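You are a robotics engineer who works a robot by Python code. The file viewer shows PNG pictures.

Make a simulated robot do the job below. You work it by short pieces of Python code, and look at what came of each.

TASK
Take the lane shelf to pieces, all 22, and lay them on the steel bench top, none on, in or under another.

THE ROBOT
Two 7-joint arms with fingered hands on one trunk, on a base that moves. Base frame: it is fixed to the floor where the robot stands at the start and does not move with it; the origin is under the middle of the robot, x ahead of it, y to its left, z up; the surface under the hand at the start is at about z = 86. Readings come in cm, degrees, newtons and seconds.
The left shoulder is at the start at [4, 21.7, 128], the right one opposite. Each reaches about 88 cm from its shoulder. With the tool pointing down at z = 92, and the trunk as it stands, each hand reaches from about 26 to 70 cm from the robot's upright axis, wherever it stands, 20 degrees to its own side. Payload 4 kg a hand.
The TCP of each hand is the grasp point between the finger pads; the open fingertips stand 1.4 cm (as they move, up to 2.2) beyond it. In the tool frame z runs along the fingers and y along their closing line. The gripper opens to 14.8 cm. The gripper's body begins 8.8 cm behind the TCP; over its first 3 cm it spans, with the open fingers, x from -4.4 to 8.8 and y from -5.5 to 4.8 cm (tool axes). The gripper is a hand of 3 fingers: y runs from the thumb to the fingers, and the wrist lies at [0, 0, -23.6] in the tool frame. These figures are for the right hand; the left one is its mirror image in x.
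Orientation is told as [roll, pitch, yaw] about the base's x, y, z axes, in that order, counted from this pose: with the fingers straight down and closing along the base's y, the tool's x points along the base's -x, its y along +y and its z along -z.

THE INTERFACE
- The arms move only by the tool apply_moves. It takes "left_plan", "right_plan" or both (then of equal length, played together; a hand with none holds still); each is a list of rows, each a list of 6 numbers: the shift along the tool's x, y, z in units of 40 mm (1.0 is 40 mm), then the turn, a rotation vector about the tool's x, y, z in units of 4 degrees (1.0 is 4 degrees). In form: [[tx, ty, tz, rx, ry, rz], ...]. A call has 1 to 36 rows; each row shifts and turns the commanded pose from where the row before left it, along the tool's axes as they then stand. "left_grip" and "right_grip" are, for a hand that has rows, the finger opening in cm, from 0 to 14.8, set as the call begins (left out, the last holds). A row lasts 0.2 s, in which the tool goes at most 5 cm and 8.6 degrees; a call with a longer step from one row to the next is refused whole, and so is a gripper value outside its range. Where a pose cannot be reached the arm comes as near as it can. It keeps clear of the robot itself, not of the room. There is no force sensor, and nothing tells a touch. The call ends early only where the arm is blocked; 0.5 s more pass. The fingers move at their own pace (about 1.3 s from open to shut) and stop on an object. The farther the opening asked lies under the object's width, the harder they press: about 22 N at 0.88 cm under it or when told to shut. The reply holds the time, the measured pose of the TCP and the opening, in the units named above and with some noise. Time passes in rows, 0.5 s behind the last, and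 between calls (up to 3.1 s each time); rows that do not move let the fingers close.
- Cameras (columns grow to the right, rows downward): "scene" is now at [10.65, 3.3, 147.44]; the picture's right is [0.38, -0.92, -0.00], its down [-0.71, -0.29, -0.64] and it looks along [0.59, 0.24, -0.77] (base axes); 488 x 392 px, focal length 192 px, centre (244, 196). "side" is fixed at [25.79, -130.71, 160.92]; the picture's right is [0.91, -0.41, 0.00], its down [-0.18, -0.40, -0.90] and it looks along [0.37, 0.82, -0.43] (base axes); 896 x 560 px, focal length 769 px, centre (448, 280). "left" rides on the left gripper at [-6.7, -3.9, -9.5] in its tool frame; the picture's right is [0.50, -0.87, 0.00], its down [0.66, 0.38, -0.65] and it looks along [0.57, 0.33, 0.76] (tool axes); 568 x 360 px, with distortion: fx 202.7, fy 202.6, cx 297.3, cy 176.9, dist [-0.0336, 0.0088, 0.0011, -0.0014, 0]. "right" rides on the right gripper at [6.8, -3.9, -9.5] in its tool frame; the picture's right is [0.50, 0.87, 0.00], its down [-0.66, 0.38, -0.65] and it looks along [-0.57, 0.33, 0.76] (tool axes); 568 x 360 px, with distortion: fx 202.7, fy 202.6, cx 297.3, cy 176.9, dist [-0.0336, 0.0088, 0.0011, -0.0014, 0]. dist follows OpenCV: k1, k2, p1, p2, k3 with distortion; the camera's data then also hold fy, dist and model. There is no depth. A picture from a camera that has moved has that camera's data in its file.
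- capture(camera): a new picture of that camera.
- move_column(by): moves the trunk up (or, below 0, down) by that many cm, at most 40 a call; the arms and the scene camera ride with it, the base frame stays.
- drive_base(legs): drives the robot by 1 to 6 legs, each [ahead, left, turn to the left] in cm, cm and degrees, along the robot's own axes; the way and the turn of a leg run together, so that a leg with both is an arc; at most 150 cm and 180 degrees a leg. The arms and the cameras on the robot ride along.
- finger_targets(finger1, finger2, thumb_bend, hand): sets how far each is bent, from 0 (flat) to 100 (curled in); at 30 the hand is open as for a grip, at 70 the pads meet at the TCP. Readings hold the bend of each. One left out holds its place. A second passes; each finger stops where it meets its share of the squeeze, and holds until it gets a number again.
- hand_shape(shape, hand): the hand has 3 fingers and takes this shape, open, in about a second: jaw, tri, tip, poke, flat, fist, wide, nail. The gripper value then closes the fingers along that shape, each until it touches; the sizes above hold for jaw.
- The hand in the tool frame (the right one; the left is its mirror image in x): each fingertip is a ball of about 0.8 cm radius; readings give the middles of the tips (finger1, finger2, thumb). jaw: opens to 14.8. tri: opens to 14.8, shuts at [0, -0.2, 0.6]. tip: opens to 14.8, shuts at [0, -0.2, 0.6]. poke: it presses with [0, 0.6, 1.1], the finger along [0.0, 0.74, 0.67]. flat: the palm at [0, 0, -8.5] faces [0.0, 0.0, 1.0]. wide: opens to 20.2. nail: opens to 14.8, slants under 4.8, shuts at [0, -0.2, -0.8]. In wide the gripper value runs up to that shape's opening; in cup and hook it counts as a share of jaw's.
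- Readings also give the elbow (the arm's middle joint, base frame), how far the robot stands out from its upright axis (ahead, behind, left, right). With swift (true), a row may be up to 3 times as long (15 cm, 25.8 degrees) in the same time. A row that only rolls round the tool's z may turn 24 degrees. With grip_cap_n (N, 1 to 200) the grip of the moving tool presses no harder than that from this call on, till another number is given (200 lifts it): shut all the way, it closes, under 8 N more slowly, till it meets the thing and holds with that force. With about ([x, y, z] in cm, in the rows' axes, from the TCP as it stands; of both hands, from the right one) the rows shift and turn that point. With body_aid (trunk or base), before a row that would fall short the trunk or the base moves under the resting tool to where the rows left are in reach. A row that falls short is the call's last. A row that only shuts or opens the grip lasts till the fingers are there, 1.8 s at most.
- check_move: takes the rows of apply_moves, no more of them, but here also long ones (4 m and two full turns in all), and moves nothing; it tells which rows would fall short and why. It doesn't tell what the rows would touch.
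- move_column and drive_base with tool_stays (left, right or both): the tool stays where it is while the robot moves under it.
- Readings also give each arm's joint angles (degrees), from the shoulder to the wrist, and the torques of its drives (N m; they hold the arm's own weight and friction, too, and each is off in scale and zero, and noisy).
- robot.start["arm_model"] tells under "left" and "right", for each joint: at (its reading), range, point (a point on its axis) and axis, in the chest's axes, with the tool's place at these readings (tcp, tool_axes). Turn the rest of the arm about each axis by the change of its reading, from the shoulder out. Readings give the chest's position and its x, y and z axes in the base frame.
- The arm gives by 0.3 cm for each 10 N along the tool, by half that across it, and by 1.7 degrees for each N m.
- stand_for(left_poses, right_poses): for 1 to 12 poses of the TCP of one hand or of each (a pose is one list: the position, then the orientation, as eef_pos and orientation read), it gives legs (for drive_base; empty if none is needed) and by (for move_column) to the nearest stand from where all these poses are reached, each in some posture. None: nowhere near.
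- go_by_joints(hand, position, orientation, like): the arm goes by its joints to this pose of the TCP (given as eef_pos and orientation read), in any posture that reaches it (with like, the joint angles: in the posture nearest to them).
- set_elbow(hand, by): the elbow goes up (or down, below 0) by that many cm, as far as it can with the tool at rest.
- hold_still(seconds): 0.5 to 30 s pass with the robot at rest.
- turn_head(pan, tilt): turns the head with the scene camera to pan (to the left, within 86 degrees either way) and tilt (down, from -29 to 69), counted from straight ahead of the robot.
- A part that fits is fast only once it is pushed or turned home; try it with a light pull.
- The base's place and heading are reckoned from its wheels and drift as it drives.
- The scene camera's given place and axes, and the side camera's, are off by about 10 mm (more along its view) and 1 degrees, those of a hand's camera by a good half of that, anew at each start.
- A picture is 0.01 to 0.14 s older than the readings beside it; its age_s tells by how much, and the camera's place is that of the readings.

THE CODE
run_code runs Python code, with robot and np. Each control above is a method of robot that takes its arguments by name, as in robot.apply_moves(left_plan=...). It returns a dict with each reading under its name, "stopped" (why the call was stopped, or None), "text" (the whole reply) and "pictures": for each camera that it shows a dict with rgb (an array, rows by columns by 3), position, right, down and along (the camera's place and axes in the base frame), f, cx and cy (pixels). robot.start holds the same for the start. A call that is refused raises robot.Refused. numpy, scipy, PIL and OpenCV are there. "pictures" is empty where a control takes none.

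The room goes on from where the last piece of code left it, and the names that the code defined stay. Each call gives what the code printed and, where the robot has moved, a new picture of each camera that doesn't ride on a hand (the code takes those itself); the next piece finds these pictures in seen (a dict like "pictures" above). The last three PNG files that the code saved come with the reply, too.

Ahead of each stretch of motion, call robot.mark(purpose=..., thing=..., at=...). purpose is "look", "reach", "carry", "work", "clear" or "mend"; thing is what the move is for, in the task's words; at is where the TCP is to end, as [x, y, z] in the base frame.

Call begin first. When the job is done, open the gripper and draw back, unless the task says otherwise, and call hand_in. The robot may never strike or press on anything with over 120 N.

Request:
begin()

```text
The code runs in /workdir/runs/start0.
t: 0.0
left_eef_pos: [42.24, 16.28, 118.02]
left_orientation: [0.0, 0.2, 0.0]
left_opening: 14.79
left_shape: jaw
left_bend: [30.0, 30.0, 30.0]
left_fingertips: [[-7.08, 4.18, 0.6], [7.15, 4.13, 0.59], [0.01, -8.23, 0.57]]
left_joint angles: [108.5, 39.2, -87.8, 114.7, -111.5, 118.8, -53.4]
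left_joint torques: [14.82, -1.36, 3.32, -2.01, -0.26, 0.12, -0.23]
left_elbow: [32.46, 42.56, 137.66]
right_eef_pos: [34.96, -15.85, 114.62]
right_orientation: [0.1, 0.1, -0.1]
right_opening: 14.79
right_shape: jaw
right_bend: [30.0, 30.0, 30.0]
right_fingertips: [[7.11, 4.1, 0.58], [-7.09, 4.14, 0.57], [0.0, -8.25, 0.62]]
right_joint angles: [94.6, 39.9, -72.1, 132.1, -119.6, 129.0, 138.5]
right_joint torques: [10.63, -0.41, 6.29, -1.04, 0.1, 0.14, 0.06]
right_elbow: [33.7, -42.7, 131.46]
trunk travel left (down, up): [-45.0, 5.6]
robot x, y, heading: [-0.47, 0.15, 0.0]
stands out: [51.7, 27.6, 48.8, 50.0]
chest position: [0.45, -0.03, 127.95]
chest axes: [[1.0, 0.0, -0.0043], [0.0, 1.0, 0.0], [0.0043, 0.0, 1.0]]
head pan, tilt: [22.4, 50.0]
at 0 s; pictures: scene, side
```

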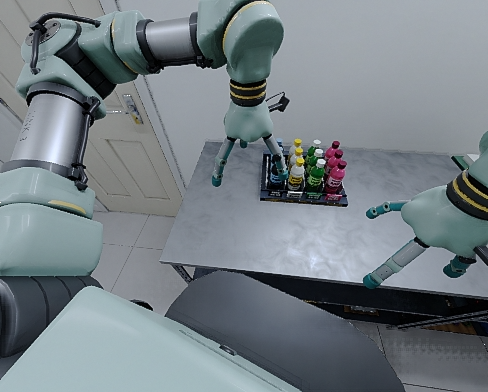

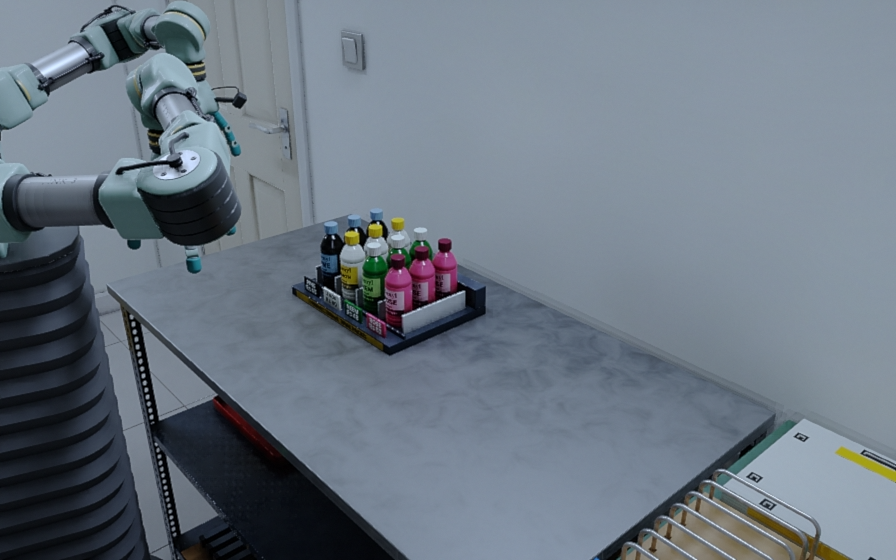

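```python
from PIL import Image
import cv2, json
print(robot.start.keys())
print(robot.start['text'][:3000])
print(robot.start['arm_model'])
P={}
for c in ['scene','side','left','right']:
    r=robot.capture(camera=c)
    P[c]=r['pictures'][c]
    print(c,{k:v for k,v in P[c].items() if k!='rgb'})
def save(p,name,box=None,s=1):
    im=Image.fromarray(p['rgb'] if isinstance(p,dict) else p)
    if box: im=im.crop(box)
    im=im.resize((int(im.width*s),int(im.height*s)),Image.LANCZOS)
    im.save(name)
save(P['side'],'a.png',(280,190,500,370),5)
save(P['left'],'b.png',None,2)
save(P['right'],'c.png',None,2)
```

```text
dict_keys(['stopped', 'text', 't', 'left_eef_pos', 'left_orientation', 'left_opening', 'left_shape', 'left_bend', 'left_fingertips', 'left_joint angles', 'left_joint torques', 'left_elbow', 'right_eef_pos', 'right_orientation', 'right_opening', 'right_shape', 'right_bend', 'right_fingertips', 'right_joint angles', 'right_joint torques', 'right_elbow', 'trunk travel left (down, up)', 'robot x, y, heading', 'stands out', 'chest position', 'chest axes', 'head pan, tilt', 'pictures', 'arm_model'])
t: 0.0
left_eef_pos: [42.24, 16.28, 118.02]
left_orientation: [0.0, 0.2, 0.0]
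left_opening: 14.79
left_shape: jaw
left_bend: [30.0, 30.0, 30.0]
left_fingertips: [[-7.08, 4.18, 0.6], [7.15, 4.13, 0.59], [0.01, -8.23, 0.57]]
left_joint angles: [108.5, 39.2, -87.8, 114.7, -111.5, 118.8, -53.4]
left_joint torques: [14.82, -1.36, 3.32, -2.01, -0.26, 0.12, -0.23]
left_elbow: [32.46, 42.56, 137.66]
right_eef_pos: [34.96, -15.85, 114.62]
right_orientation: [0.1, 0.1, -0.1]
right_opening: 14.79
right_shape: jaw
right_bend: [30.0, 30.0, 30.0]
right_fingertips: [[7.11, 4.1, 0.58], [-7.09, 4.14, 0.57], [0.0, -8.25, 0.62]]
right_joint angles: [94.6, 39.9, -72.1, 132.1, -119.6, 129.0, 138.5]
right_joint torques: [10.63, -0.41, 6.29, -1.04, 0.1, 0.14, 0.06]
right_elbow: [33.7, -42.7, 131.46]
trunk travel left (down, up): [-45.0, 5.6]
robot x, y, heading: [-0.47, 0.15, 0.0]
stands out: [51.7, 27.6, 48.8, 50.0]
chest position: [0.45, -0.03, 127.95]
chest axes: [[1.0, 0.0, -0.0043], [0.0, 1.0, 0.0], [0.0043, 0.0, 1.0]]
head pan, tilt: [22.4, 50.0]
{'left': {'at': [108.51, 39.23, -87.82, 114.66, -111.49, 118.83, -53.43], 'range': [[-66.0, 170.0], [-23.0, 147.0], [-147.0, 147.0], [2.0, 144.0], [-164.0, 164.0], [-164.0, 164.0], [-172.0, 172.0]], 'point': [[3.45, 14.64, 0.1], [3.45, 21.65, 0.1], [11.49, 28.58, 2.83], [32.0, 42.42, 9.92], [36.75, 34.58, 11.9], [41.04, 16.31, 14.05], [41.08, 16.31, 8.55]], 'axis': [[0.0, -1.0, 0.0], [-0.3216, 0.0, 0.9469], [-0.7335, -0.6324, -0.2491], [0.3441, -0.0294, -0.9385], [-0.2267, 0.9673, -0.1134], [0.5115, 0.696, 0.5038], [-0.0076, 0.0004, 1.0]], 'slides': [False, False, False, False, False, False, False], 'tcp': [41.22, 16.3, -9.52], 'tool_axes': [[-1.0, -0.0008, -0.0076], [-0.0008, 1.0, -0.0004], [0.0076, -0.0004, -1.0]]}, 'right': {'at': [94.55, 39.85, -72.07, 132.13, -119.58, 128.96, 138.5], 'range': [[-66.0, 170.0], [-23.0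, 147.0], [-147.0, 147.0], [2.0, 144.0], [-164.0, 164.0], [-164.0, 164.0], [-172.0, 172.0]], 'point': [[3.45, -14.64, 0.1], [3.45, -21.66, 0.1], [11.83, -28.68, 0.8], [33.14, -42.87, 3.52], [35.29, -34.19, 6.36], [33.75, -15.83, 10.56], [33.79, -15.83, 5.06]], 'axis': [[0.0, -1.0, 0.0], [0.0837, 0.0, -0.9965], [0.765, -0.6408, 0.0642], [-0.2762, -0.2363, 0.9316], [-0.0816, 0.9716, 0.2223], [-0.6439, 0.5759, -0.5036], [0.0067, 0.0016, -1.0]], 'slides': [False, False, False, False, False, False, False], 'tcp': [33.91, -15.8, -13.01], 'tool_axes': [[-1.0, 0.0021, -0.0067], [0.0021, 1.0, 0.0016], [0.0067, 0.0016, -1.0]]}}
scene {'position': array([ 10.65,   3.3 , 147.44]), 'right': array([ 0.3804, -0.9248, -0.0016]), 'down': array([-0.7116, -0.2916, -0.6392]), 'along': array([ 0.5907,  0.2443, -0.7691]), 'f': 191.9, 'cx': 244.0, 'cy': 196.0, 'age_s': 0.034}
side {'position': array([  25.79, -130.71,  160.92]), 'right': array([ 0.9115, -0.4113,  0.    ]), 'down': array([-0.1786, -0.3957, -0.9008]), 'along': array([ 0.3705,  0.8211, -0.4342]), 'f': 769.3, 'cx': 448.0, 'cy': 280.0, 'age_s': 0.042}
left {'position': array([ 49.07,  12.57, 127.37]), 'right': array([-4.995e-01, -8.663e-01, -3.000e-04]), 'down': array([-0.6556,  0.3777,  0.6538]), 'along': array([-0.5663,  0.3268, -0.7566]), 'f': 202.7, 'cx': 297.3, 'cy': 176.9, 'fy': 202.6, 'dist': array([-0.0336,  0.0088,  0.0011, -0.0014,  0.    ]), 'model': 'radial', 'age_s': 0.029}
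right {'position': array([ 28.03, -19.62, 124.07]), 'right': array([-0.4985,  0.8669,  0.0015]), 'down': array([0.6577, 0.3771, 0.6521]), 'along': array([ 0.5647,  0.326 , -0.7582]), 'f': 202.7, 'cx': 297.3, 'cy': 176.9, 'fy': 202.6, 'dist': array([-0.0336,  0.0088,  0.0011, -0.0014,  0.    ]), 'model': 'radial', 'age_s': 0.024}
at 0 s; pictures: a.png, b.png, c.png
```

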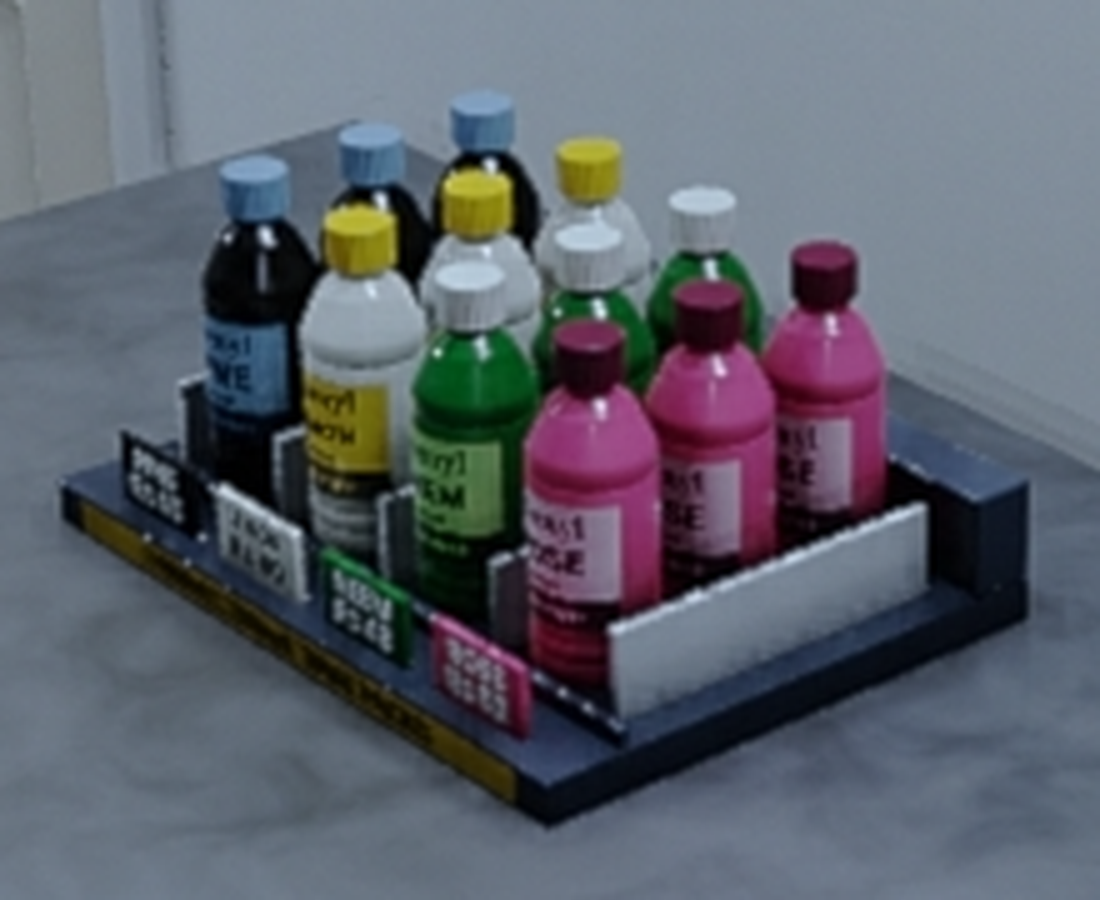

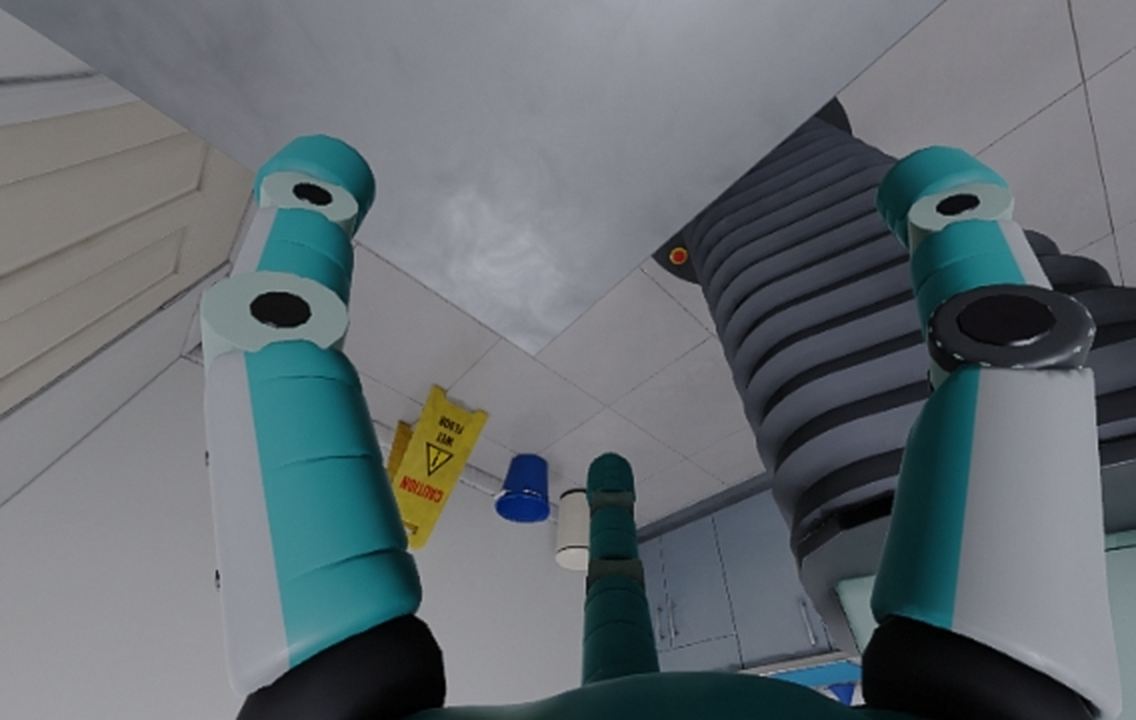

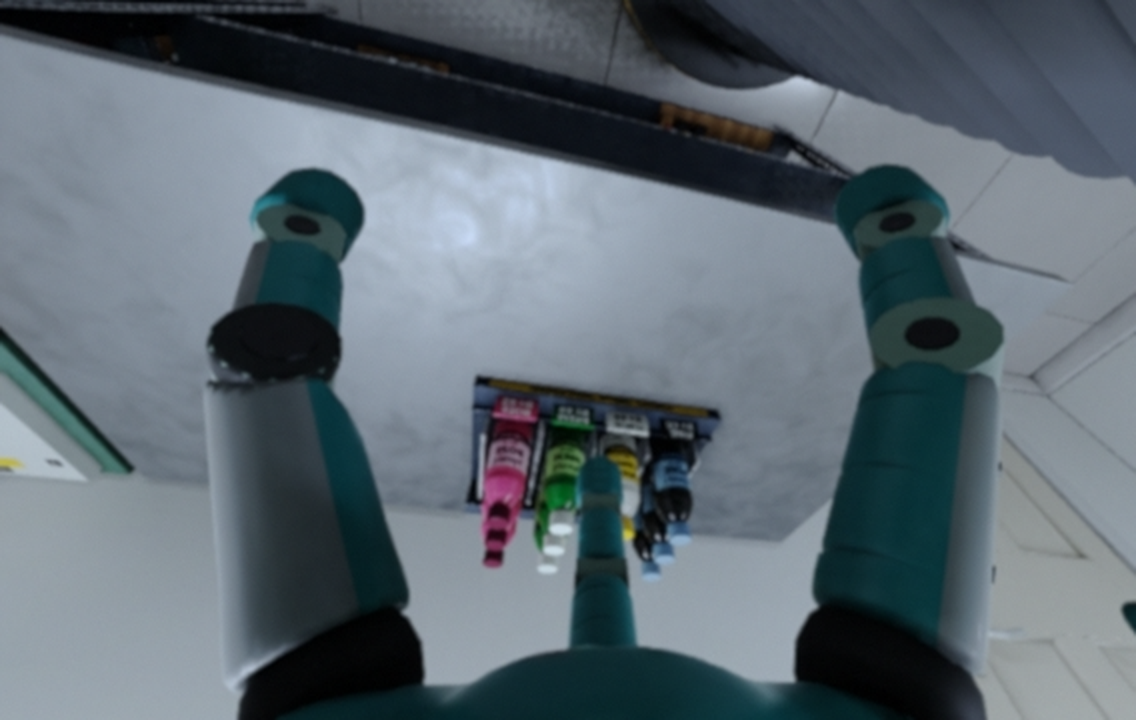

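```python
def cap(c,n=1):
    ps=[robot.capture(camera=c)['pictures'][c] for i in range(n)]
    p=dict(ps[-1]); p['rgb']=np.mean([q['rgb'].astype(float) for q in ps],0).round().astype(np.uint8)
    return p
def ray(p,u,v):
    if 'dist' in p:
        K=np.array([[p['f'],0,p['cx']],[0,p['fy'],p['cy']],[0,0,1]])
        x,y=cv2.undistortPointsIter(np.array([[[u,v]]],float),K,np.array(p['dist']),None,None,(3,50,1e-9))[0,0]
    else:
        x=(u-p['cx'])/p['f']; y=(v-p['cy'])/p['f']
    d=p['along']+x*p['right']+y*p['down']
    return np.array(p['position']),d/np.linalg.norm(d)
def onz(p,u,v,z):
    o,d=ray(p,u,v); return o+d*(z-o[2])/d[2]
def proj(p,X):
    X=np.atleast_2d(np.array(X,float))-p['position']
    c=np.stack([X@p['right'],X@p['down'],X@p['along']],1)
    x=c[:,0]/c[:,2]; y=c[:,1]/c[:,2]
    if 'dist' in p:
        k1,k2,p1,p2,k3=p['dist']; r2=x*x+y*y
        f=1+k1*r2+k2*r2*r2+k3*r2**3
        x,y=x*f+2*p1*x*y+p2*(r2+2*x*x), y*f+p1*(r2+2*y*y)+2*p2*x*y
    return np.stack([p['cx']+p['f']*x,p['cy']+p.get('fy',p['f'])*y],1)
def tri(obs):
    A=np.zeros((3,3));b=np.zeros(3);R=[]
    for p,u,v in obs:
        o,d=ray(p,u,v);M=np.eye(3)-np.outer(d,d);A+=M;b+=M@o;R.append((o,M))
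    X=np.linalg.solve(A,b)
    return X,[round(float(np.linalg.norm(M@(X-o))),2) for o,M in R]
from PIL import ImageDraw
def view(p,name,box=None,s=4,step=10,pts=None,gam=1.0,lines=None):
    a=p['rgb']
    if gam!=1: a=(255*(a/255.)**gam).astype(np.uint8)
    im=Image.fromarray(a)
    if box is None: box=(0,0,im.width,im.height)
    im=im.crop(box).resize((int((box[2]-box[0])*s),int((box[3]-box[1])*s)),Image.BICUBIC)
    d=ImageDraw.Draw(im)
    T=lambda u,v:((u+0.5-box[0])*s,(v+0.5-box[1])*s)
    if step:
        for u in range(-(-box[0]//step)*step,box[2],step):
            x=T(u,0)[0]; d.line([(x,0),(x,6)],fill=(255,255,0)); d.text((x+2,6),str(u),fill=(255,255,0))
        for v in range(-(-box[1]//step)*step,box[3],step):
            y=T(0,v)[1]; d.line([(0,y),(6,y)],fill=(255,255,0)); d.text((8,y-5),str(v),fill=(255,255,0))
    if pts is not None:
        for u,v in proj(p,pts):
            x,y=T(u,v); d.ellipse([x-2.5,y-2.5,x+2.5,y+2.5],outline=(255,0,0))
    if lines is not None:
        for L in lines:
            L=np.array(L,float); 
            for i in range(len(L)-1):
                q=proj(p,np.linspace(L[i],L[i+1],8)); d.line([T(u,v) for u,v in q],fill=(255,0,0))
    im.save(name)
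np.set_printoptions(precision=2,suppress=True,linewidth=150)
S0=cap('scene',6); D0=cap('side',6); R0=cap('right',6)
view(S0,'a.png',(245,125,365,220),10,gam=0.8)
view(D0,'b.png',(280,195,500,365),6,gam=0.7)
view(R0,'c.png',(220,175,380,300),8,gam=0.7)
for uv in [(161,261),(206,141),(450,152),(487,297)]: print(uv,onz(S0,*uv,86))
for uv in [(107,287),(350,214),(776,412),(408,559),(600,555)]: print(uv,onz(D0,*uv,86))
```

```text
(161, 261) [22.2  37.33 86.  ]
(206, 141) [86.12 56.91 86.  ]
(450, 152) [125.04 -63.78  86.  ]
(487, 297) [ 49.36 -56.62  86.  ]
(107, 287) [19.84 38.61 86.  ]
(350, 214) [82.4  59.77 86.  ]
(776, 412) [118.49 -57.18  86.  ]
(408, 559) [ 51.23 -61.89  86.  ]
(600, 555) [ 74.01 -71.43  86.  ]
at 0 s; pictures: a.png, b.png, c.png
```

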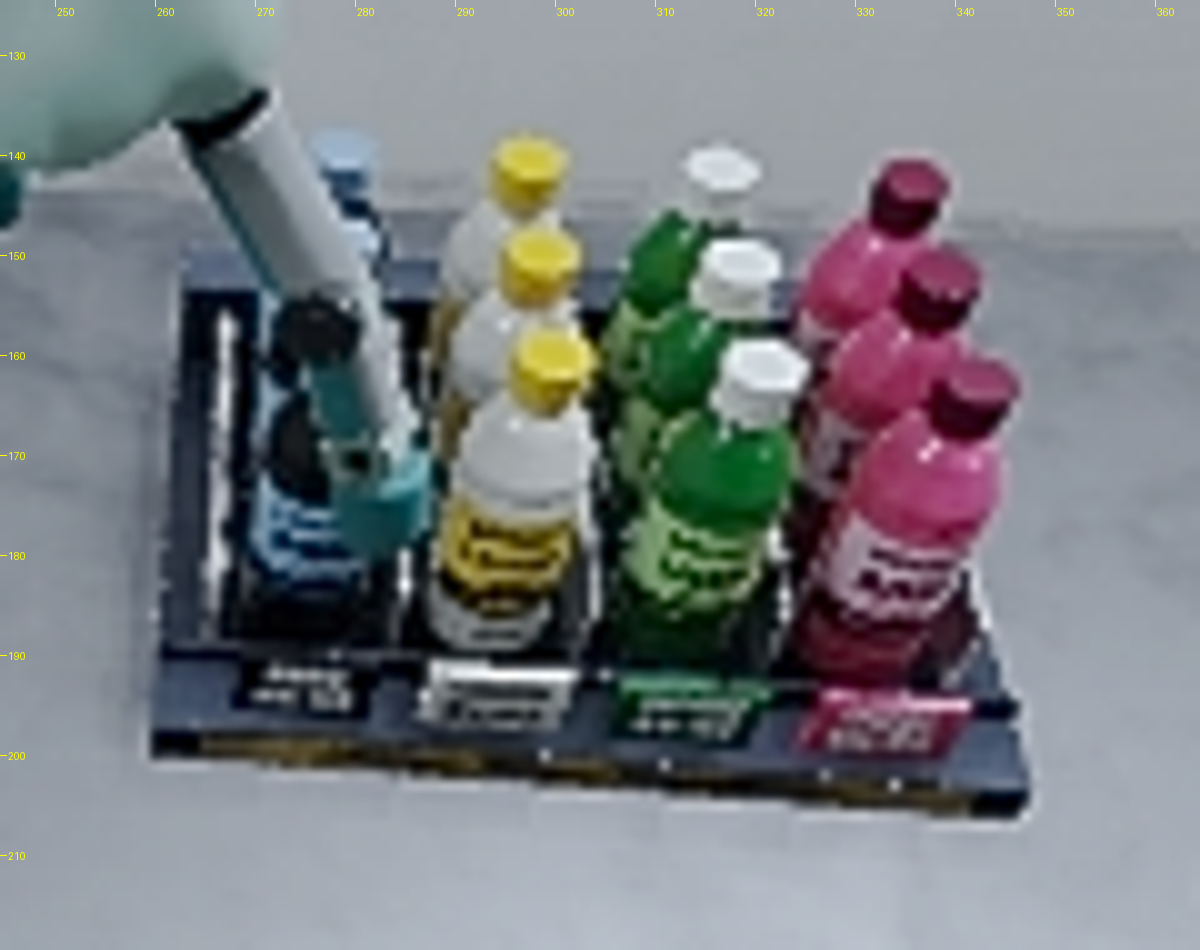

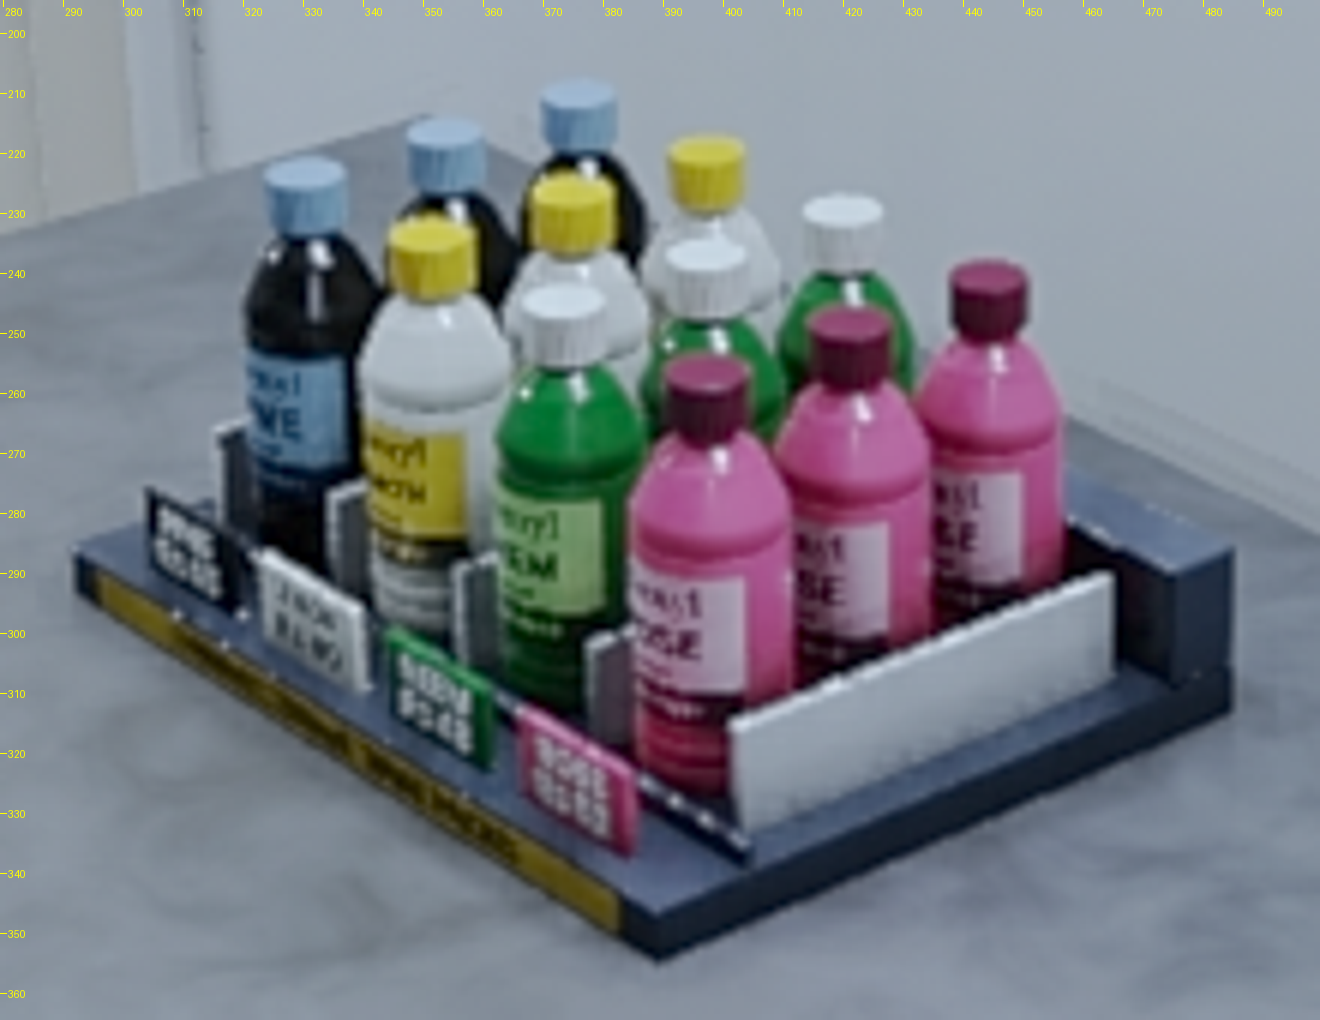

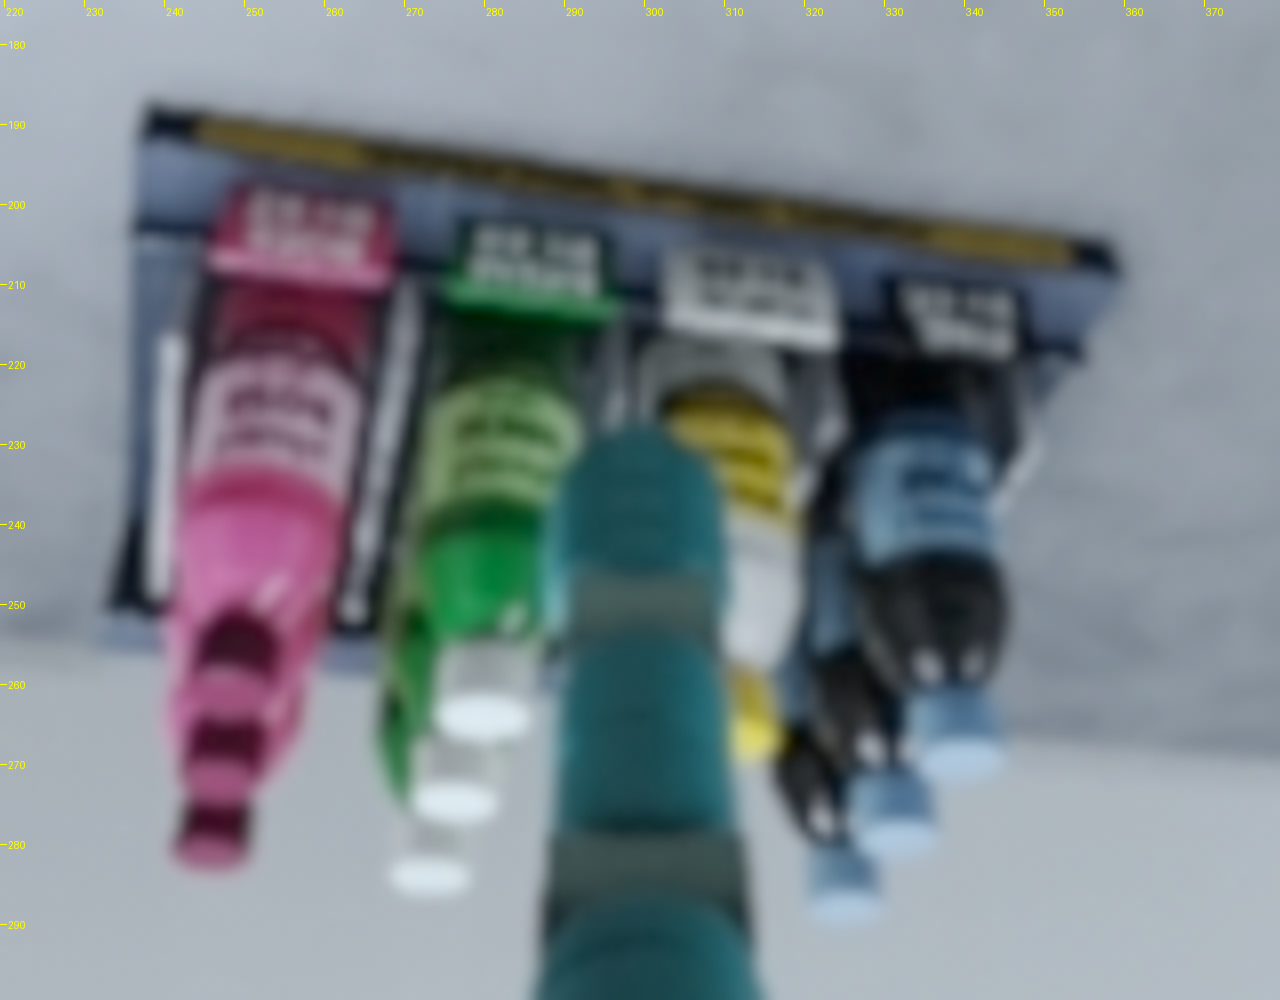

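```python
oS={'p0':(342.3,162.8),'p1':(338.5,151.8),'p2':(335.3,142.7),'g0':(320.8,161),'g1':(318.5,150.5),'g2':(316.7,141.4),'y0':(299.8,159.7),'y1':(298.6,149.4),'y2':(297.3,140.4),'b2':(278.8,139.5),
 'FRb':(347,206.2),'FLb':(259.6,200.1),'FRt':(347.6,203.6),'FLt':(259.6,197.6)}
oD={'b0':(330.3,223.0),'b1':(353.8,216.5),'b2':(376,209.8),'y0':(351.5,233.3),'y1':(375.2,226),'y2':(397.2,219.3),'g0':(373.3,244.3),'g1':(397.3,236.5),'g2':(420,229.3),'p0':(397.2,256.3),'p1':(421.3,248),'p2':(444.2,240.2),
 'FRb':(389.3,355),'FRt':(389.3,346.8),'FLb':(292,293.5),'FLt':(291.5,286.5)}
oR={'p0':(248.3,261),'p1':(247,272),'p2':(245.8,281),'g0':(280,264.2),'g1':(276.4,274.8),'g2':(273.3,283.9),'b0':(339.3,269.3),'b1':(331.5,279.3),'b2':(325,287.8),
 'FRb':(237.7,187.3),'FRt':(236.8,191.6),'FLb':(358.3,204.7),'FLt':(359.8,209)}
for k in oD:
    obs=[(p,*o[k]) for p,o in [(S0,oS),(D0,oD),(R0,oR)] if k in o]
    print(k,*tri(obs))
def rect(p,O,U,Vv,w,h,s=40):
    O,U,Vv=map(np.array,(O,U,Vv))
    a,b=np.meshgrid(np.arange(int(w*s))/s,np.arange(int(h*s))/s)
    X=O+a[...,None]*U+b[...,None]*Vv
    q=proj(p,X.reshape(-1,3)).reshape(a.shape+(2,)).astype(np.float32)
    return cv2.remap(p['rgb'],q[...,0],q[...,1],cv2.INTER_CUBIC)
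D0=cap('side',24)
A=onz(D0,292,293.5,86);B=onz(D0,389.3,355,86);U=(B-A)/np.linalg.norm(B-A);print(A,B)
im=rect(D0,A+[0,0,3]-U,U,[0,0,-1],36,4,40).astype(float)
im=np.clip(im*2.5,0,255).astype(np.uint8)
Image.fromarray(im).save('a.png')
```

```text
b0 [ 64.    12.5  102.89] [0.41, 0.41]
b1 [ 69.66  14.45 102.73] [0.4, 0.4]
b2 [ 75.08  15.65 103.3 ] [0.91, 0.09, 0.96]
y0 [ 66.49   5.29 103.66] [0.36, 0.36]
y1 [ 71.99   6.91 103.75] [0.38, 0.38]
y2 [ 77.36   8.57 103.77] [0.4, 0.4]
g0 [ 68.5   -1.28 103.23] [0.78, 0.06, 0.75]
g1 [ 74.05   0.43 103.24] [0.89, 0.05, 0.88]
g2 [ 79.47   2.04 103.25] [0.98, 0.08, 1.0]
p0 [ 70.68  -8.13 103.12] [0.77, 0.13, 0.8]
p1 [ 76.3   -6.34 103.11] [0.9, 0.1, 0.88]
p2 [ 81.78  -4.67 103.04] [0.94, 0.07, 0.97]
FRb [ 65.88 -15.83  87.74] [0.91, 0.45, 0.83]
FRt [ 65.98 -15.58  89.18] [0.82, 0.32, 0.74]
FLb [55.85 15.47 87.84] [0.77, 0.4, 0.39]
FLt [55.87 15.56 89.37] [0.75, 0.33, 0.44]
[56.18 18.72 86.  ] [ 66.48 -13.9   86.  ]
at 0 s; pictures: a.png
```

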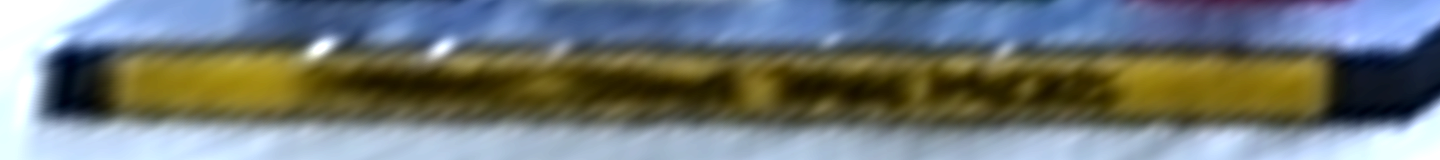

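```python
L0=cap('left',6)
view(R0,'a.png',(230,0,568,140),4,step=20,gam=0.55)
view(L0,'b.png',(280,0,568,260),4,step=20,gam=0.55)
view(D0,'c.png',(0,0,450,560),2,step=20,gam=0.55)
print([m for m in dir(robot) if not m.startswith('_')])
```

```text
['Refused', 'start']
at 0 s; pictures: a.png, b.png, c.png
```

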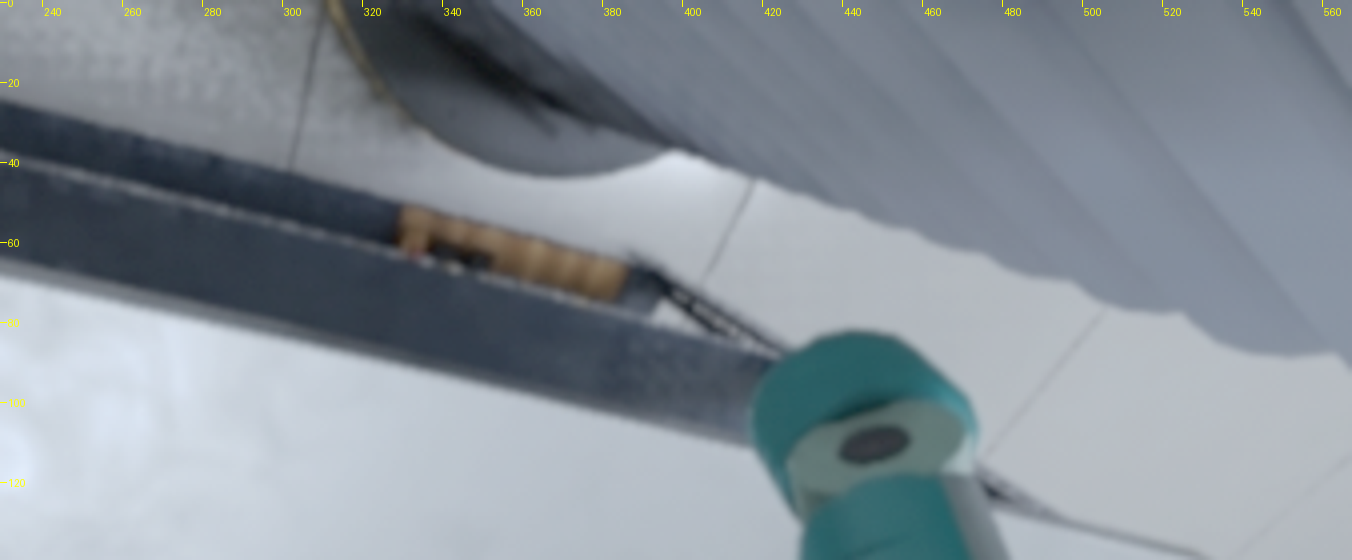

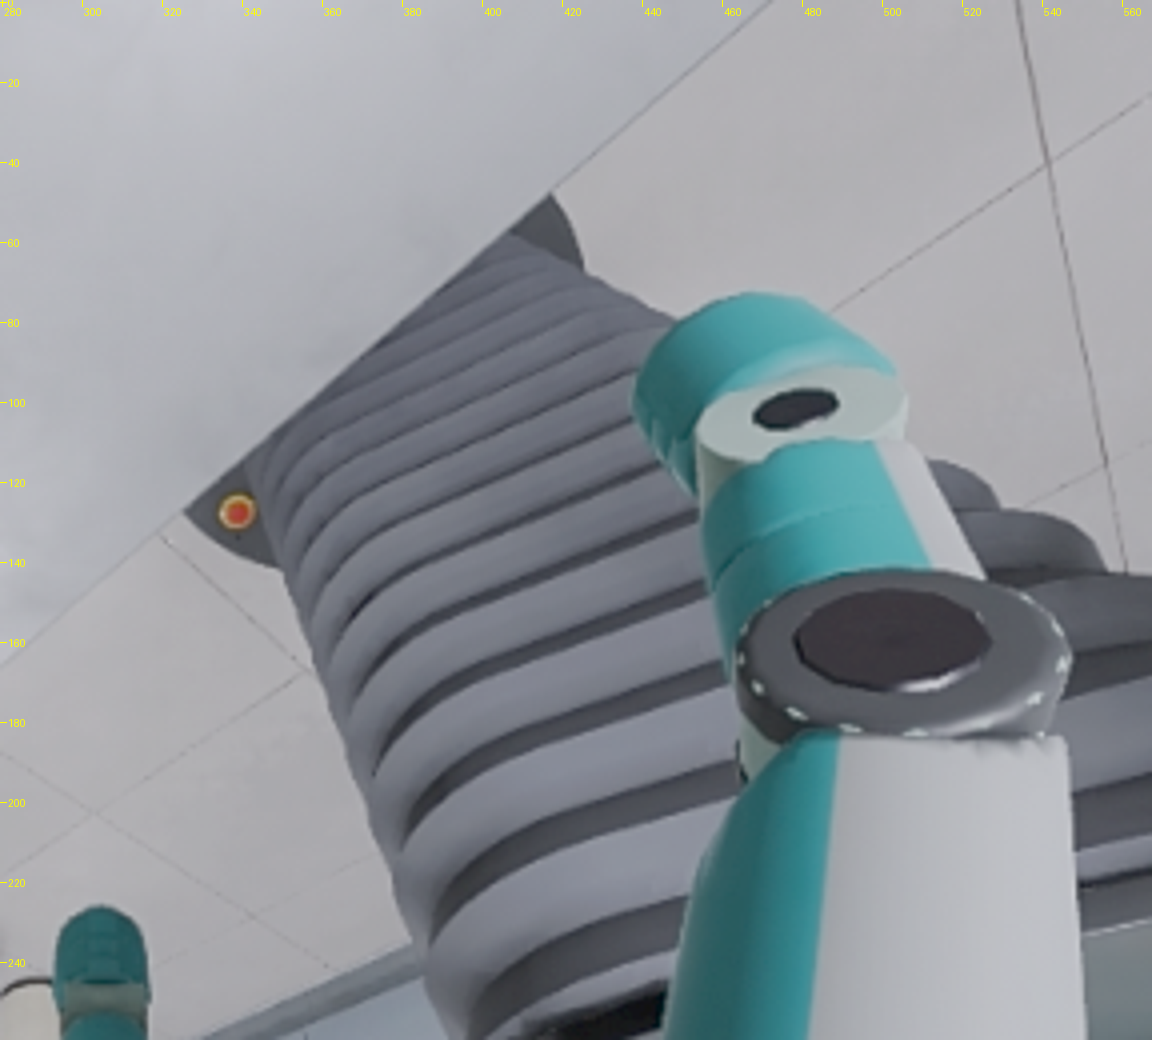

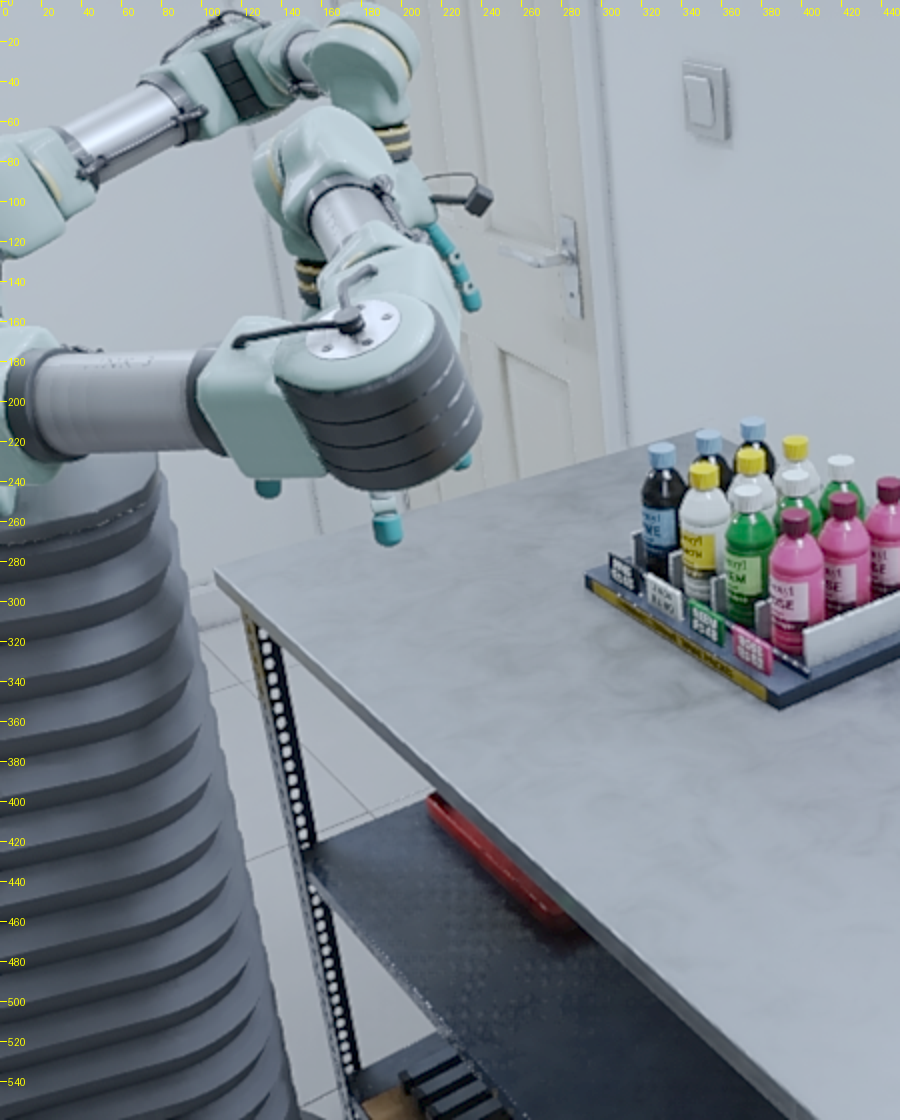

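```python
from scipy.spatial.transform import Rotation as Rot
RD=np.diag([-1.,1,-1])
def Rof(o): return Rot.from_euler('xyz',o,degrees=True).as_matrix()@RD
def oof(R): return Rot.from_matrix(R@RD).as_euler('xyz',degrees=True)
st=robot.start
def tips(st,h): return np.array(st[h+'_eef_pos'])+np.array(st[h+'_fingertips'])@Rof(st[h+'_orientation']).T
T0=np.vstack([tips(st,'left'),tips(st,'right')]);print(T0)
view(S0,'a.png',(190,130,488,310),5,pts=T0)
view(D0,'b.png',(110,110,270,290),6,pts=T0)
for z in (10,20,30):
    pts=np.array([onz(R0,*uv,z) for uv in [(311,0),(320,18),(332,31),(350,41),(368,44),(385,42),(397,37)]]+[onz(L0,*uv,z) for uv in [(326,127),(336,137),(348,141),(417,48),(423,58),(425,66)]])
    print(z,np.hypot(pts[:,0]+0.47,pts[:,1]-.15),np.degrees(np.arctan2(pts[:,1],pts[:,0])))
for z in (10,15,20): print([onz(R0,*uv,z) for uv in [(230,25),(330,50),(388,64)]])
print([onz(R0,*uv,86) for uv in [(0,18),(230,68),(415,110)]])
print([onz(L0,*uv,86) for uv in [(0,4),(268,178),(472,0)]])
```

```text
[[ 49.32  20.46 117.4 ]
 [ 35.09  20.41 117.45]
 [ 42.23   8.05 117.45]
 [ 27.86 -11.74 114.06]
 [ 42.06 -11.72 114.04]
 [ 34.94 -24.1  113.99]]
10 [28.17 28.13 28.01 28.19 28.81 29.8  30.25 28.77 31.76 33.12 32.24 33.68 34.37] [-33.82 -18.12  -2.25  18.16  36.39  52.19  62.86 113.64 131.85 147.21 -80.41 -91.48 -98.99]
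20 [28.74 28.59 28.18 27.68 27.46 27.56 27.41 26.01 27.33 27.52 29.53 30.   30.06] [-33.95 -19.9   -5.61  13.11  30.38  45.9   56.6  104.31 123.91 140.71 -71.96 -83.47 -91.38]
30 [29.31 29.08 28.43 27.39 26.44 25.72 24.98 24.12 23.65 22.47 27.59 27.06 26.47] [-34.07 -21.61  -8.92   7.9   23.79  38.56  48.98  93.11 113.22 131.16 -62.   -73.42 -81.42]
[array([ 48.83, -42.8 ,  10.  ]), array([34.29,  2.61, 10.  ]), array([24.35, 31.7 , 10.  ])]
[array([ 47.92, -41.78,  15.  ]), array([34.01,  1.64, 15.  ]), array([24.51, 29.45, 15.  ])]
[array([ 47.01, -40.76,  20.  ]), array([33.74,  0.66, 20.  ]), array([24.67, 27.2 , 20.  ])]
[array([ 51.15, -57.33,  86.  ]), array([ 40.8 , -25.44,  86.  ]), array([29.95,  8.12, 86.  ])]
[array([72.5 , 52.74, 86.  ]), array([21.73, 37.52, 86.  ]), array([ 36.23, -11.71,  86.  ])]
at 0 s; pictures: a.png, b.png
```

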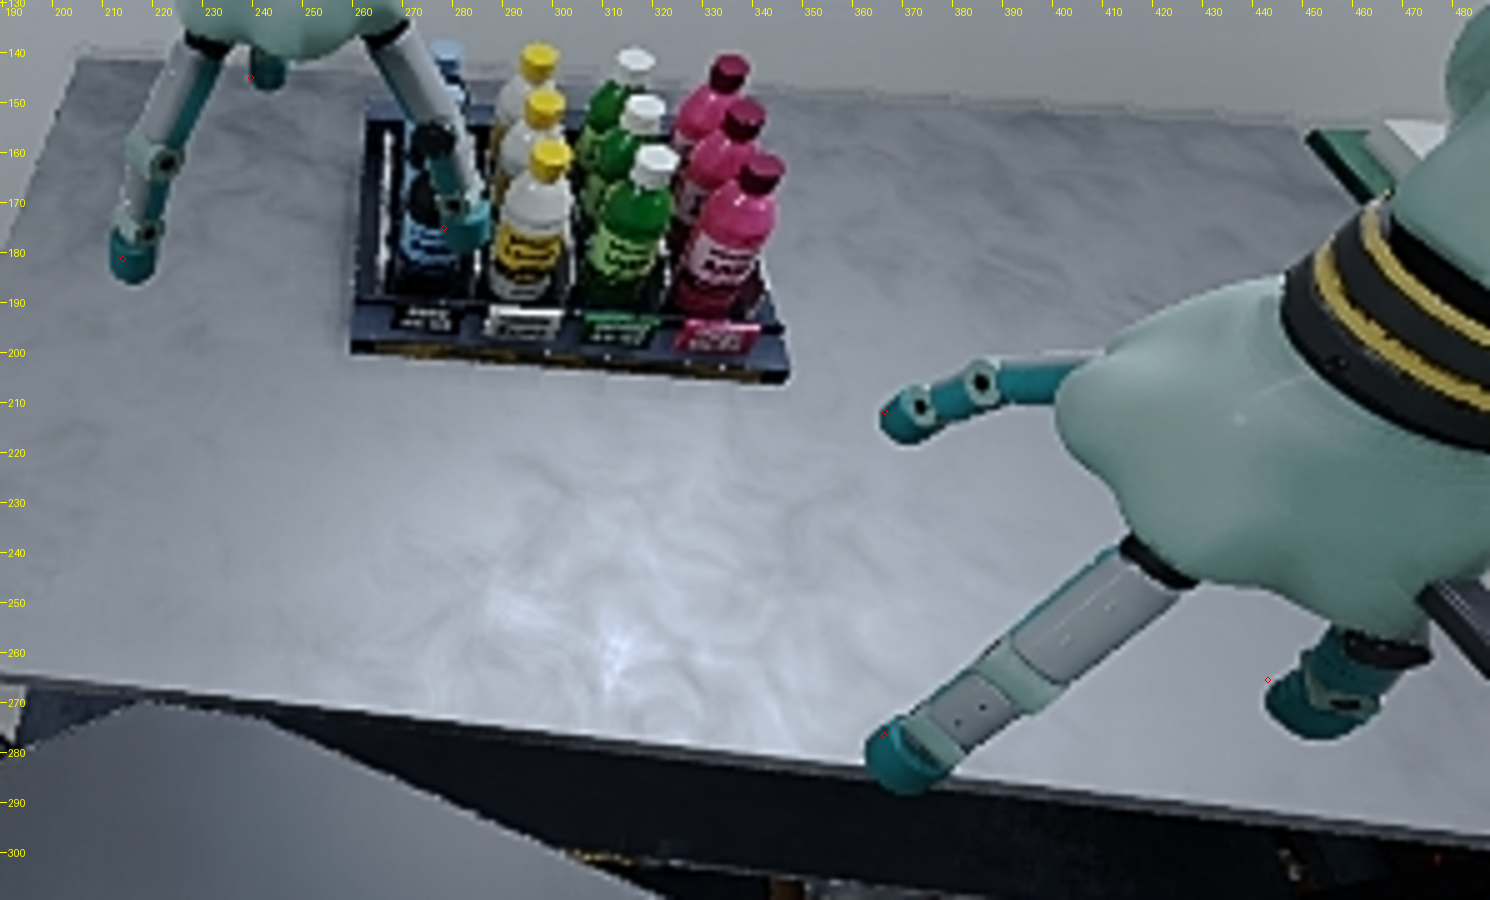

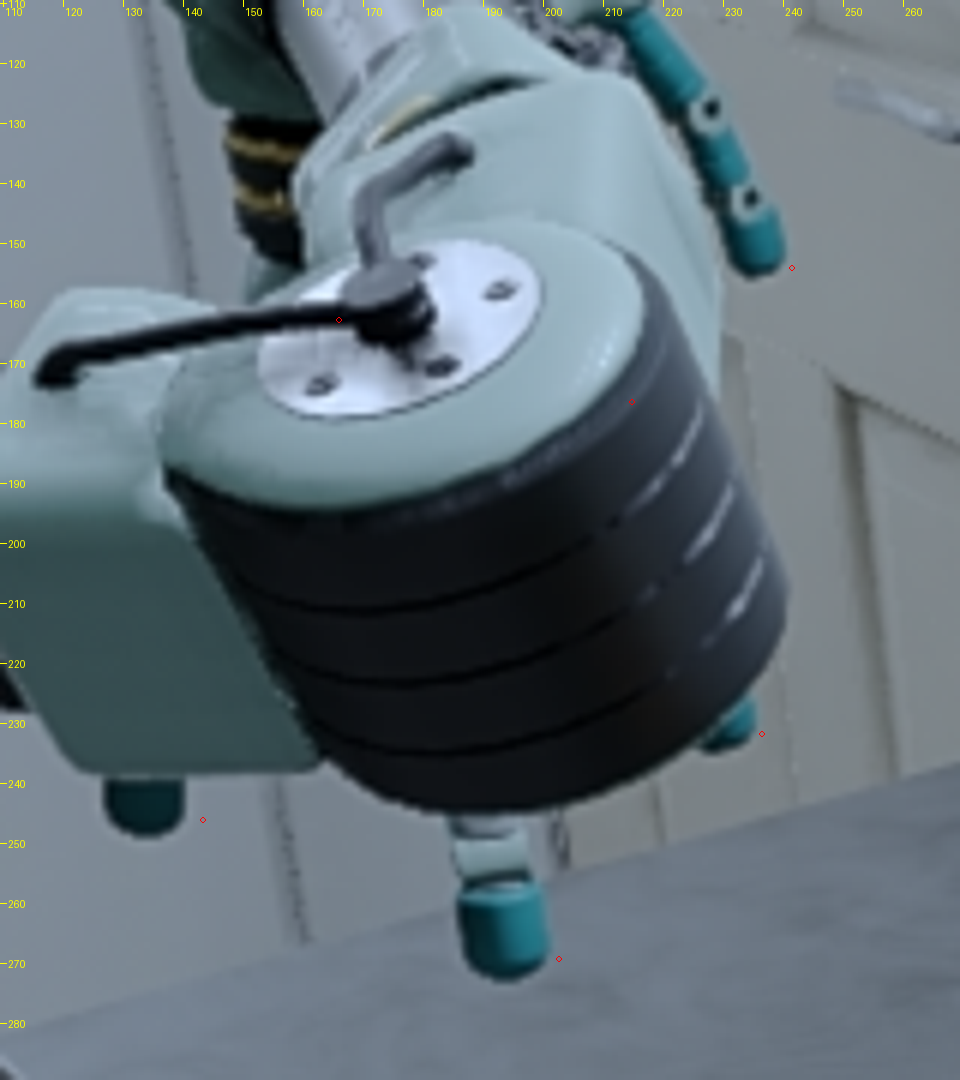

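```python
from scipy.optimize import least_squares
def corr(p,e):
    q=dict(p); M=np.stack([p['right'],p['down'],p['along']],1)
    M=Rot.from_matrix(M).as_matrix()
    q['position']=p['position']+M@e[:3]
    M2=M@Rot.from_rotvec(np.radians(e[3:])).as_matrix()
    q['right'],q['down'],q['along']=M2.T
    return q
known=[('S',T0[0],(242.8,144.0)),('S',T0[1],(216,181.5)),('S',T0[2],(282.3,175)),('S',T0[3],(369,281)),('S',T0[4],(370.8,212.8)),('S',T0[5],(451,269.5)),
('D',T0[0],(235.2,150.5)),('D',T0[3],(133.3,242.8)),('D',T0[5],(193.5,266)),('D',T0[4],(228.8,228.8))]
oS.update({'TL':(205.3,141.2),'NL':(160.5,261.5)}); oD.update({'TL':(350.5,213.5),'NL':(107,286.5)}); oL={'NL':(268,178)}
oR.update({'TL':(391,271.5)})
names=list(oD)
X0=np.array([tri([(p,*o[k]) for p,o in [(S0,oS),(D0,oD),(R0,oR),(L0,oL)] if k in o])[0] for k in names])
def res(x):
    E=x[:24].reshape(4,6); X=x[24:-2].reshape(-1,3); zb,zc=x[-2:]
    C={k:corr(p,e) for k,p,e in zip('SDRL',[S0,D0,R0,L0],E)}
    r=[(E[:2]/[.8,.8,1.2,.8,.8,.8]).ravel(),(E[2:]/[.4,.4,.6,.45,.45,.45]).ravel(),[(zb-86)/0.7]]
    for c,Xk,uv in known: r.append((proj(C[c],Xk)[0]-uv)/1.0)
    for c,o in zip('SDRL',[oS,oD,oR,oL]):
        for k,uv in o.items(): r.append((proj(C[c],X[names.index(k)])[0]-uv)/(0.4 if k[0] in 'bygp' else 0.8))
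    for i,k in enumerate(names):
        if k[0] in 'bygp': r.append([(X[i,2]-zc)/0.05])
        if k in('FRb','FLb','TL','NL'): r.append([(X[i,2]-zb)/0.1])
    return np.concatenate(r)
sol=least_squares(res,np.r_[np.zeros(24),X0.ravel(),86,102])
E=dict(zip(['scene','side','right','left'],sol.x[:24].reshape(4,6)));print(E,sol.x[-2:],sol.cost)
PX=dict(zip(names,sol.x[24:-2].reshape(-1,3)))
d=PX['FLb']-PX['FRb'];print(np.degrees(np.arctan2(d[1],d[0]))-90)
d=PX['TL']-PX['NL'];print(np.degrees(np.arctan2(d[1],d[0])))
TH=17.2
def uv_(X,th=None):
    a=np.radians(TH if th is None else th); X=np.array(X); return np.array([X[0]*np.cos(a)+X[1]*np.sin(a),-X[0]*np.sin(a)+X[1]*np.cos(a),X[2]])
for k in names: print(k,PX[k],uv_(PX[k]))
Dc=corr(D0,E['side']);Sc=corr(S0,E['scene']);zb=sol.x[-2]
for uv in [(776,412),(408,559),(600,555),(485,313),(389.3,355)]: print(uv,uv_(onz(Dc,*uv,zb)))
for uv in [(450,152),(487,296.5),(300,275)]: print(uv,uv_(onz(Sc,*uv,zb)))
```

```text
{'scene': array([ 0.31, -0.56,  0.53, -0.77, -1.07, -0.44]), 'side': array([ 0.62,  0.23,  0.82, -0.07,  0.2 , -0.09]), 'right': array([-0.07,  0.05, -0.4 , -0.14, -0.15,  0.33]), 'left': array([ 0.1 ,  0.11,  0.03, -0.13,  0.12, -0.02])} [ 86.03 102.03] 13.710297303815203
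17.460287175404844
18.187956416301994
b0 [ 65.66  13.57 102.03] [ 66.74  -6.46 102.03]
b1 [ 71.26  15.27 102.03] [ 72.59  -6.48 102.03]
b2 [ 76.83  17.06 102.03] [ 78.44  -6.42 102.03]
y0 [ 67.95   6.59 102.04] [ 66.86 -13.79 102.04]
y1 [ 73.57   8.36 102.04] [ 72.75 -13.77 102.04]
y2 [ 79.02  10.12 102.03] [ 78.48 -13.7  102.03]
g0 [ 70.07  -0.41 102.04] [ 66.82 -21.11 102.04]
g1 [ 75.69   1.36 102.04] [ 72.71 -21.09 102.04]
g2 [ 81.22   3.04 102.04] [ 78.49 -21.11 102.04]
p0 [ 72.25  -7.46 102.02] [ 66.81 -28.49 102.02]
p1 [ 77.87  -5.66 102.02] [ 72.72 -28.43 102.02]
p2 [ 83.39  -3.95 102.  ] [ 78.5  -28.44 102.  ]
FRb [ 67.34 -15.23  86.08] [ 59.83 -34.46  86.08]
FRt [ 67.37 -15.07  87.77] [ 59.9  -34.32  87.77]
FLb [57.2  17.01 86.04] [59.67 -0.66 86.04]
FLt [57.21 17.05 87.68] [59.69 -0.63 87.68]
TL [83.45 57.95 86.03] [96.85 30.68 86.03]
NL [21.29 37.53 85.96] [31.44 29.55 85.96]
(776, 412) [ 96.55 -90.4   86.03]
(408, 559) [ 31.36 -75.06  86.03]
(600, 555) [ 50.15 -90.78  86.03]
(485, 313) [ 84.56 -34.2   86.03]
(389.3, 355) [ 59.88 -34.29  86.03]
(450, 152) [ 99.15 -92.78  86.03]
(487, 296.5) [ 31.39 -67.16  86.03]
(300, 275) [ 31.84 -14.72  86.03]
at 0 s; pictures: none, as the robot has not moved
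```

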